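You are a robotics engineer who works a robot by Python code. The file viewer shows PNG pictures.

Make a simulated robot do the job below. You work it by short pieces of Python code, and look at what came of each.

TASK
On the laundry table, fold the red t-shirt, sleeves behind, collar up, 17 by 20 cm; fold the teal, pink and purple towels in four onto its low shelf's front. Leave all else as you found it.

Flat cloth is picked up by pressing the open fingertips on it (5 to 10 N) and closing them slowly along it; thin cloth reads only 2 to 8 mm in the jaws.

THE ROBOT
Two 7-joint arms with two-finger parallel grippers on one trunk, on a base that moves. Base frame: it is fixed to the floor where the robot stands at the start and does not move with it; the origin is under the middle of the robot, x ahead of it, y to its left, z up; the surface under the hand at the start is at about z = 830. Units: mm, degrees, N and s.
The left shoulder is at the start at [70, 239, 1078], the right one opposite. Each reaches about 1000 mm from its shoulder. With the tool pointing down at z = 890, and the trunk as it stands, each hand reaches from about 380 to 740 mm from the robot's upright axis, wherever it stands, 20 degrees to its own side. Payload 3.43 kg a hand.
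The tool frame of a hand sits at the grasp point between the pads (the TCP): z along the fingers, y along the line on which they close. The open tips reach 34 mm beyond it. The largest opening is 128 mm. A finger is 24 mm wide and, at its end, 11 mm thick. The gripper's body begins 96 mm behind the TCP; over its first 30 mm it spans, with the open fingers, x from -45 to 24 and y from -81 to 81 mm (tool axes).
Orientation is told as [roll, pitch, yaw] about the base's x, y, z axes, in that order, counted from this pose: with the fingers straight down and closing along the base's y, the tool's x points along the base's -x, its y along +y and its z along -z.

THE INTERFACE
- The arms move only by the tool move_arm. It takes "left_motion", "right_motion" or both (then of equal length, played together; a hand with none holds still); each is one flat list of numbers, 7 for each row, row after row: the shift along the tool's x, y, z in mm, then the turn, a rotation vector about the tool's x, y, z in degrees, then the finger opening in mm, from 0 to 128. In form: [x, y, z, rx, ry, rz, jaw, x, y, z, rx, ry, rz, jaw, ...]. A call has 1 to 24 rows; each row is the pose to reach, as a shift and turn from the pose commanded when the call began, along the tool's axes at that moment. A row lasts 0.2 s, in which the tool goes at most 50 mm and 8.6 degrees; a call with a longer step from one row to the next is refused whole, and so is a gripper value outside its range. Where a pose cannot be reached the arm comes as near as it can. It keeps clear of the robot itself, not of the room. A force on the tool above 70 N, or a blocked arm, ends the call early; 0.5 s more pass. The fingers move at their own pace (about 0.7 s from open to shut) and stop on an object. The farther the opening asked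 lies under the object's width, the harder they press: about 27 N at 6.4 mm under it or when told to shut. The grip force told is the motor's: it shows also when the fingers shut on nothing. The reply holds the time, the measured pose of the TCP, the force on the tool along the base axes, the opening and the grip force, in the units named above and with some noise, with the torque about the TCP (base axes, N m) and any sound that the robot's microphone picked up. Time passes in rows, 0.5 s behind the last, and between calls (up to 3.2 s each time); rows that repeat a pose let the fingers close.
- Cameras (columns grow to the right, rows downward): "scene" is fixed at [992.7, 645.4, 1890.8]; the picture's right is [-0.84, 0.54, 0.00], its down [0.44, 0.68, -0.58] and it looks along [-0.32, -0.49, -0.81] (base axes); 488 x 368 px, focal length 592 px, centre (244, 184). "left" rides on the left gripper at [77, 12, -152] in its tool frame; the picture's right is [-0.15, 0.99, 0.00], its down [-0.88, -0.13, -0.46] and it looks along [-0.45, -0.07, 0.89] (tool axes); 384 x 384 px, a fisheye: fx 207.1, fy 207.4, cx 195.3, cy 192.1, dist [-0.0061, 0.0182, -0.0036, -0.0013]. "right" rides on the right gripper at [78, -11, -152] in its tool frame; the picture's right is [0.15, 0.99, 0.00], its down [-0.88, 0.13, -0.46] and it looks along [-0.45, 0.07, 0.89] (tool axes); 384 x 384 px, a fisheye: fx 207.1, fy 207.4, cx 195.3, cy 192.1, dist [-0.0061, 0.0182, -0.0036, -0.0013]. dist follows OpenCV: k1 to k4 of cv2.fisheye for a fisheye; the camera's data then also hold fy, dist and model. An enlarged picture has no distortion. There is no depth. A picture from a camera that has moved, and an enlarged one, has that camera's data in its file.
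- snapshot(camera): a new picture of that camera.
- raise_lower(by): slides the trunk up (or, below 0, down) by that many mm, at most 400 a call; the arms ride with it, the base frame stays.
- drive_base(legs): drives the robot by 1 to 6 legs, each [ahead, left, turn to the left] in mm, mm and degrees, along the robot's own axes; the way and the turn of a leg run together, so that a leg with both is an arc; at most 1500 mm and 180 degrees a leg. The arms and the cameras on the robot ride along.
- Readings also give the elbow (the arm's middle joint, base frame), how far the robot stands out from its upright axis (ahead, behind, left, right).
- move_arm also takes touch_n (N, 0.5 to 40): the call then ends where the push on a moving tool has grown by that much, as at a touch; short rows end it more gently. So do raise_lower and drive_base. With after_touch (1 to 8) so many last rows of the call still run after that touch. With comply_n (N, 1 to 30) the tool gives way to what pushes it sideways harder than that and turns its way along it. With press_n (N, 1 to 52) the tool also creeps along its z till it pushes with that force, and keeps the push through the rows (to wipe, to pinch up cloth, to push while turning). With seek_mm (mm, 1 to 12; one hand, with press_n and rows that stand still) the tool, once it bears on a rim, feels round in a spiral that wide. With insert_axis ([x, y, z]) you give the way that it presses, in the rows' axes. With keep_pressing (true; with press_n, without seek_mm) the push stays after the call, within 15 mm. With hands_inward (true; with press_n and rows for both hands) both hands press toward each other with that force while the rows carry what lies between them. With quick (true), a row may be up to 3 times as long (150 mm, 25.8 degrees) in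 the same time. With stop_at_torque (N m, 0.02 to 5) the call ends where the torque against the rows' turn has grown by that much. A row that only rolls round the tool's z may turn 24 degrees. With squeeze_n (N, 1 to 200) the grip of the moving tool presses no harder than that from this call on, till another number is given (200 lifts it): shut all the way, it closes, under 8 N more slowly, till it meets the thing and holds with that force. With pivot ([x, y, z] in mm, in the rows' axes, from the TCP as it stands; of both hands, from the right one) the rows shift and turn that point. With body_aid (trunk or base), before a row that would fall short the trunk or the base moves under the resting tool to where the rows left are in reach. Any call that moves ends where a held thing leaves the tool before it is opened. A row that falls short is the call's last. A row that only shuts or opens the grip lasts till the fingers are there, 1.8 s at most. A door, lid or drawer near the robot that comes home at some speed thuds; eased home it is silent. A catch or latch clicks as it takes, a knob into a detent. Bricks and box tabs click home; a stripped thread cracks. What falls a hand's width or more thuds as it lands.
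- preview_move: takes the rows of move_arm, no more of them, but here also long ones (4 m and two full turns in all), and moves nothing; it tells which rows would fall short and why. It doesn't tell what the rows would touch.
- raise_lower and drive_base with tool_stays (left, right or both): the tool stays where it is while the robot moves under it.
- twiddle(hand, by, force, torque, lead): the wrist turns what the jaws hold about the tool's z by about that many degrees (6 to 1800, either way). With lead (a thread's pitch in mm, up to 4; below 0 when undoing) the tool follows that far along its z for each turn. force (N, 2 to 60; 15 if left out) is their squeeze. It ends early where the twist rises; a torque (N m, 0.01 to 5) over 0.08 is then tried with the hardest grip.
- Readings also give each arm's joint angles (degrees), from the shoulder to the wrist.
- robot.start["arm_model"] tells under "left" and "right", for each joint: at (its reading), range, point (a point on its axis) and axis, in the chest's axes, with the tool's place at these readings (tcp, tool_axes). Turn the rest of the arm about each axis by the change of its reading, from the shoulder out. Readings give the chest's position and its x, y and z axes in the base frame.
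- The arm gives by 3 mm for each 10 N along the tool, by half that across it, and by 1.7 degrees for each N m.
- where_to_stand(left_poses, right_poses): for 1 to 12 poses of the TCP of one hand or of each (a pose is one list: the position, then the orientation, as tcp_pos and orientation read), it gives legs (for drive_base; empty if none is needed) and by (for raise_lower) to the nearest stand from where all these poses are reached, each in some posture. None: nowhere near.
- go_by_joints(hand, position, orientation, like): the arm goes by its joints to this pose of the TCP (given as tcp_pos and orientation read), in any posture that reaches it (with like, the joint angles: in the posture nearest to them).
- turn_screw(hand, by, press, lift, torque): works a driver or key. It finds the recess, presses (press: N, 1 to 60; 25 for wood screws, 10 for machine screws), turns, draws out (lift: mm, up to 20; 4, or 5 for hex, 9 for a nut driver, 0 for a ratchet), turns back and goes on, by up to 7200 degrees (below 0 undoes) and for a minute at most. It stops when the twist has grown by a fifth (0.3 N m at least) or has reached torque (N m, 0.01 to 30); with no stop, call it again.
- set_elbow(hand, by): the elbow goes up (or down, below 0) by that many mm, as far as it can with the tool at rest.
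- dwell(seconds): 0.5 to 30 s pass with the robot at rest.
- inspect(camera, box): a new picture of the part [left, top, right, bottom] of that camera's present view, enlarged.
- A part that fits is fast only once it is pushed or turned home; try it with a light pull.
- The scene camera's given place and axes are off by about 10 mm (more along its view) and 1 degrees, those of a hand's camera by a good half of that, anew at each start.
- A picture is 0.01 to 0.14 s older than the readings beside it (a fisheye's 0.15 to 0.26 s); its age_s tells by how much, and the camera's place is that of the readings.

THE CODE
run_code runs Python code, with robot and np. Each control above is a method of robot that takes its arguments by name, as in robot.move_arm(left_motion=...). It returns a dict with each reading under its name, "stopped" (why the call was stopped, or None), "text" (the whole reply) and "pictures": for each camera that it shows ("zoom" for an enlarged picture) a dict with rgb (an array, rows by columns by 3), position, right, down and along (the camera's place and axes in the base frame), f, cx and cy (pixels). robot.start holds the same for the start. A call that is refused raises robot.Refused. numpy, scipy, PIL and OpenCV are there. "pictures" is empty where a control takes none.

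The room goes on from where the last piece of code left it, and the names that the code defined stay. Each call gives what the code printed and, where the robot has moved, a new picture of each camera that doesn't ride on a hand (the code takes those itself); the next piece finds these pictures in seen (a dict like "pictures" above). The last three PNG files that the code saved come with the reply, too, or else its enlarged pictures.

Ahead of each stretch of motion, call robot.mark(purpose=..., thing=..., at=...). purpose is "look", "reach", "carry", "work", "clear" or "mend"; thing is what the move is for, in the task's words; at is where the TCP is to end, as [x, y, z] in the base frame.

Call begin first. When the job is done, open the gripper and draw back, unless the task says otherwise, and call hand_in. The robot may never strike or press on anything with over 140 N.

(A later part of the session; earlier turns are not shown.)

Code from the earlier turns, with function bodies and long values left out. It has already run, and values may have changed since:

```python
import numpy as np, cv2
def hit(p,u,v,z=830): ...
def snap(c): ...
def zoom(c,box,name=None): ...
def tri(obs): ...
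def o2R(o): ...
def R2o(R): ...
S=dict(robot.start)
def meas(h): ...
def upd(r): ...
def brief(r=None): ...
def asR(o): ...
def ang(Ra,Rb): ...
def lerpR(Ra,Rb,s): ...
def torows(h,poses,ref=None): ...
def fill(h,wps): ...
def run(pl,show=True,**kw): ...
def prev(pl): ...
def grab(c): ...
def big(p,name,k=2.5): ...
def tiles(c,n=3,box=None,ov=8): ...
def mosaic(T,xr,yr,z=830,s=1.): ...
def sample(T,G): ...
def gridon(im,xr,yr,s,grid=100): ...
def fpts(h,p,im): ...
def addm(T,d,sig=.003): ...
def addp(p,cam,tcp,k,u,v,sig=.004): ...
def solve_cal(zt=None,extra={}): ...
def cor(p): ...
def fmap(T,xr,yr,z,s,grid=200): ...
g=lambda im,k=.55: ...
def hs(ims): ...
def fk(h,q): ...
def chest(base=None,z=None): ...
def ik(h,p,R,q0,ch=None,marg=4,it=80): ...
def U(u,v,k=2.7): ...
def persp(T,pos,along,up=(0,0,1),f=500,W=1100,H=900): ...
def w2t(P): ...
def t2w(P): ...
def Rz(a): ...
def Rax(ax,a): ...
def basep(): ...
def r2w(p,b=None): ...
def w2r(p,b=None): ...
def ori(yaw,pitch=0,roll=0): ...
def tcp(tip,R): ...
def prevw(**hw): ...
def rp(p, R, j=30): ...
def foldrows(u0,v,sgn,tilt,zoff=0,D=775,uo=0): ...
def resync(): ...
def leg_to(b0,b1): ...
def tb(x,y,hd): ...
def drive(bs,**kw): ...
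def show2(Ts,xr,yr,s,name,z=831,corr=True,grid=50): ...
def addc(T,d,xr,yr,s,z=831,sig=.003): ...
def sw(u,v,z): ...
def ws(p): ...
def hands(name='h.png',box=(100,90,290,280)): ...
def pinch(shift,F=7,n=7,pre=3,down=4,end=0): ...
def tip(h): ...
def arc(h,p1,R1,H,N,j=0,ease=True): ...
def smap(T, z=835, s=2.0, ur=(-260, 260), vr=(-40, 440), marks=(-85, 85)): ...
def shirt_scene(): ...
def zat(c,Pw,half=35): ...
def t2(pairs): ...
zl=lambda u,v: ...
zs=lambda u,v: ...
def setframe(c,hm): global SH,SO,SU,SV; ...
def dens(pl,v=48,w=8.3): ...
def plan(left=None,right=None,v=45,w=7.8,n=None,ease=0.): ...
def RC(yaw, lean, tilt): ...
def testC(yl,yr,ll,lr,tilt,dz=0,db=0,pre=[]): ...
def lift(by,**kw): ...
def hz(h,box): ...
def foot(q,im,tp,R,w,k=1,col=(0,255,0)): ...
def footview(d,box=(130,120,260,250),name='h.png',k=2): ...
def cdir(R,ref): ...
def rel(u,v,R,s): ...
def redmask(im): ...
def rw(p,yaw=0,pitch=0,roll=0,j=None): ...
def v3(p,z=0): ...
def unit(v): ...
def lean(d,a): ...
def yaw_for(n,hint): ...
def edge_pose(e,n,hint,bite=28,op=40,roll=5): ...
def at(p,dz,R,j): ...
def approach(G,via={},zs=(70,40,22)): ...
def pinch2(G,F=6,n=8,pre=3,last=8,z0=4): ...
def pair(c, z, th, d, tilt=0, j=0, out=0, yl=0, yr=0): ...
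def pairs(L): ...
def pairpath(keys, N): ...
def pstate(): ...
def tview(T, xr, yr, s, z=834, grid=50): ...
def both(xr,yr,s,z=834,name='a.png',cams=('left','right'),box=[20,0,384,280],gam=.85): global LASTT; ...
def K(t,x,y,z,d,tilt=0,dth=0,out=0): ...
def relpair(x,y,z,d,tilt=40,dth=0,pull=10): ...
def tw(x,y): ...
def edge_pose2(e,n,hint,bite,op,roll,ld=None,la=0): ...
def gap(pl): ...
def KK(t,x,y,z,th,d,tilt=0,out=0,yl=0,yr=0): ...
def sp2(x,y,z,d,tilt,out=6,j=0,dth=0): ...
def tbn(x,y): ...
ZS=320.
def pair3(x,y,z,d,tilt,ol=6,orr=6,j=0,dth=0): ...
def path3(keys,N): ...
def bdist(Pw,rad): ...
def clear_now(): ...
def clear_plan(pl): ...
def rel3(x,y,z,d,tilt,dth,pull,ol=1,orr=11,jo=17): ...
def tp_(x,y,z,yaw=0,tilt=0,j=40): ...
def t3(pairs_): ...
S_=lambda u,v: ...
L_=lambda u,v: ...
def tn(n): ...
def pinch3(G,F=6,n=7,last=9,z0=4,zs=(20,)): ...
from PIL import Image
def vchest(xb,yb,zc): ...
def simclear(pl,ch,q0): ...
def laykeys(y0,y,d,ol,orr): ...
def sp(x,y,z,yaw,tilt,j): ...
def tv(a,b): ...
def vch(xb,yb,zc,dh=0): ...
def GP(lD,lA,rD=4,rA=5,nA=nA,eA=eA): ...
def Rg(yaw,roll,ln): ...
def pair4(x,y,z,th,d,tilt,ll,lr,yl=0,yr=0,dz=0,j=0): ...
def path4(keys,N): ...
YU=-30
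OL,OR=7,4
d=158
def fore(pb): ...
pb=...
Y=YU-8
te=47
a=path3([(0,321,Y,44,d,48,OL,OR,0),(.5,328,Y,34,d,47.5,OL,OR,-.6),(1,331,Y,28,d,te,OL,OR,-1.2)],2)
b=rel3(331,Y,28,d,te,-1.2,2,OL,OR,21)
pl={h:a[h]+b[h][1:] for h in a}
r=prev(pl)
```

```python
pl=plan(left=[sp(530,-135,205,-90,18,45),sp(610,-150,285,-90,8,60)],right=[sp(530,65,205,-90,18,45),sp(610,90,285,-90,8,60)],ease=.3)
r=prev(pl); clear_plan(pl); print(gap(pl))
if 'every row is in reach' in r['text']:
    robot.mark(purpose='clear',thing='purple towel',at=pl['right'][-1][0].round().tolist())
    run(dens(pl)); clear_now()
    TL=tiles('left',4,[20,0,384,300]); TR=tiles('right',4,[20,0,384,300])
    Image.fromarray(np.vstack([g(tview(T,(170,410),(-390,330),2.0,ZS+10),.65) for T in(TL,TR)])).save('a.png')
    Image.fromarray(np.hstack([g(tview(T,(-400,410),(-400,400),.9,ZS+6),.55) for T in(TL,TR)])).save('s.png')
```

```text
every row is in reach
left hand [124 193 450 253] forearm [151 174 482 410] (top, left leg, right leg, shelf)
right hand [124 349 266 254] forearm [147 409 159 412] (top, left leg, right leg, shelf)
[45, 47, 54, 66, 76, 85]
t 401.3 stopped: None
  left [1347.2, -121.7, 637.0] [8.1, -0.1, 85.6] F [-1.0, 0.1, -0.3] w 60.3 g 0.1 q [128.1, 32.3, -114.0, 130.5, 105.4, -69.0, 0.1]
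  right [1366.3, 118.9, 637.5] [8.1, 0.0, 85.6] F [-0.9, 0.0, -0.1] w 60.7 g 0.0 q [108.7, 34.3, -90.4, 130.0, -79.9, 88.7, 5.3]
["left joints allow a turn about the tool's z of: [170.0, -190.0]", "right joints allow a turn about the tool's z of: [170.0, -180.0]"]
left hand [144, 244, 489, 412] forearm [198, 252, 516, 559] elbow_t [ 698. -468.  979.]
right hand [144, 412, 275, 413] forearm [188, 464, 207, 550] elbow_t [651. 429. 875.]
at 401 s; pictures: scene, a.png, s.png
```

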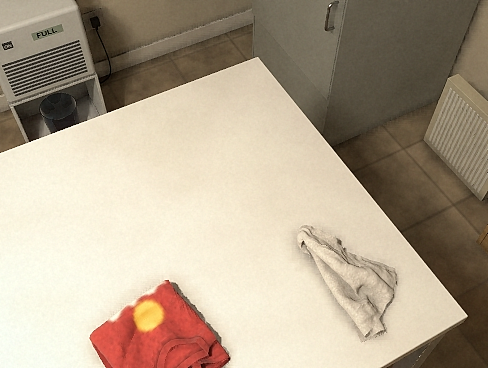

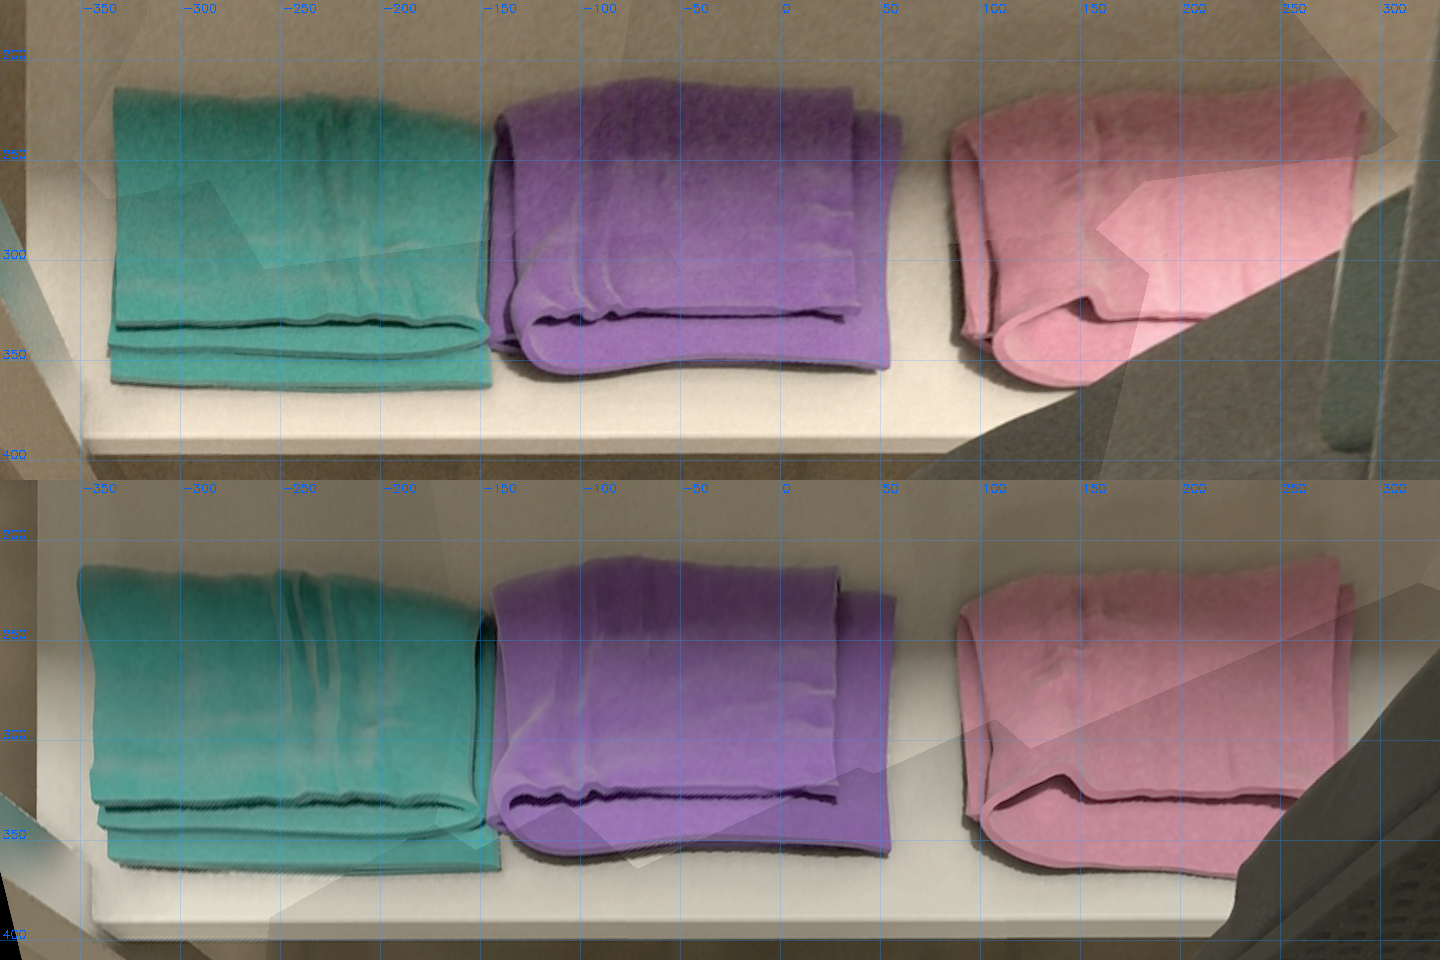

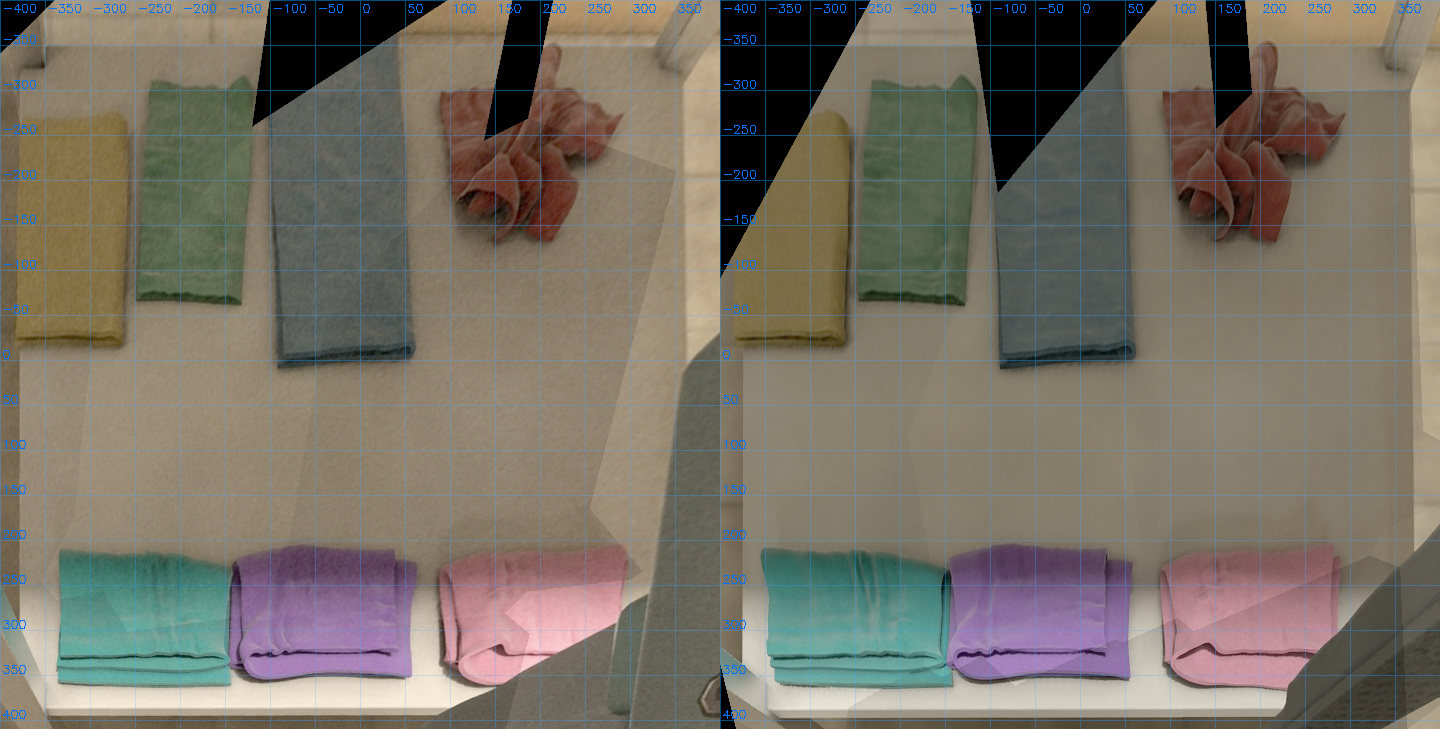

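```python
T=tiles('scene',2,[70,260,250,368])
Image.fromarray(g(tview(T,(20,320),(20,330),2.8,z=842),.8)).save('a.png')
q=zoom('scene',[80,255,240,368]); Image.fromarray(cv2.resize(q['rgb'],None,fx=1.8,fy=1.8,interpolation=cv2.INTER_CUBIC)).save('s.png')
print(S['left_width'],S['right_width'],S['left_ft_force'],S['right_ft_force'])
```

```text
60.3 60.7 [-1.0, 0.1, -0.3] [-0.9, 0.0, -0.1]
at 401 s; pictures: a.png, s.png
```

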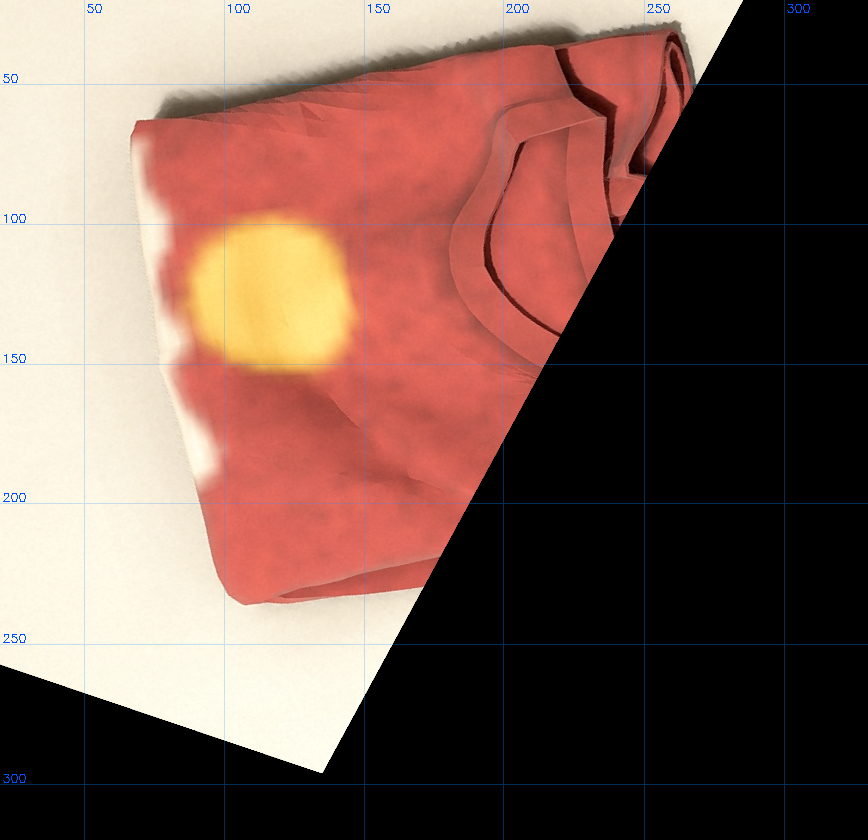

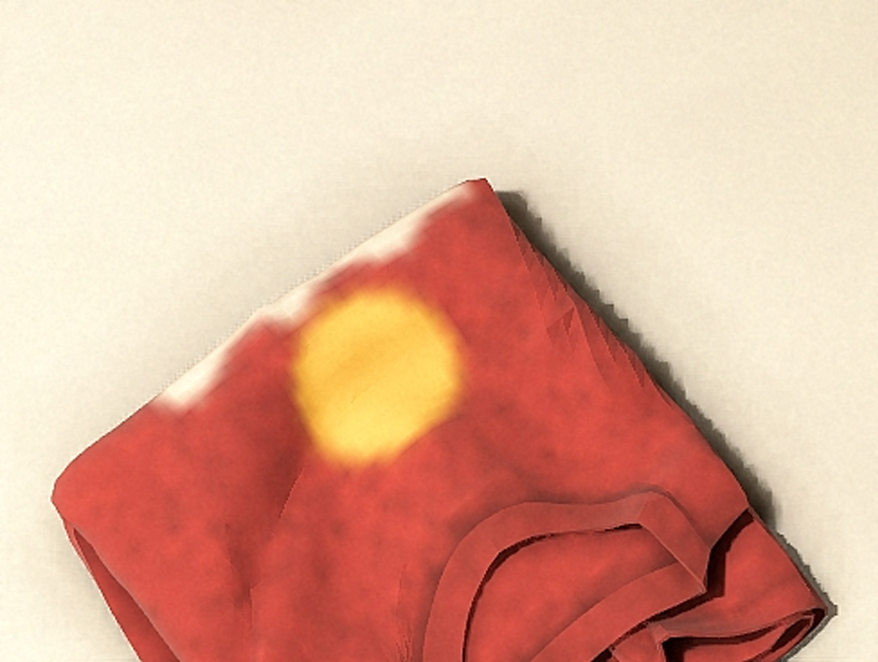

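Request:
hand_in()

```text
Handed in.
```

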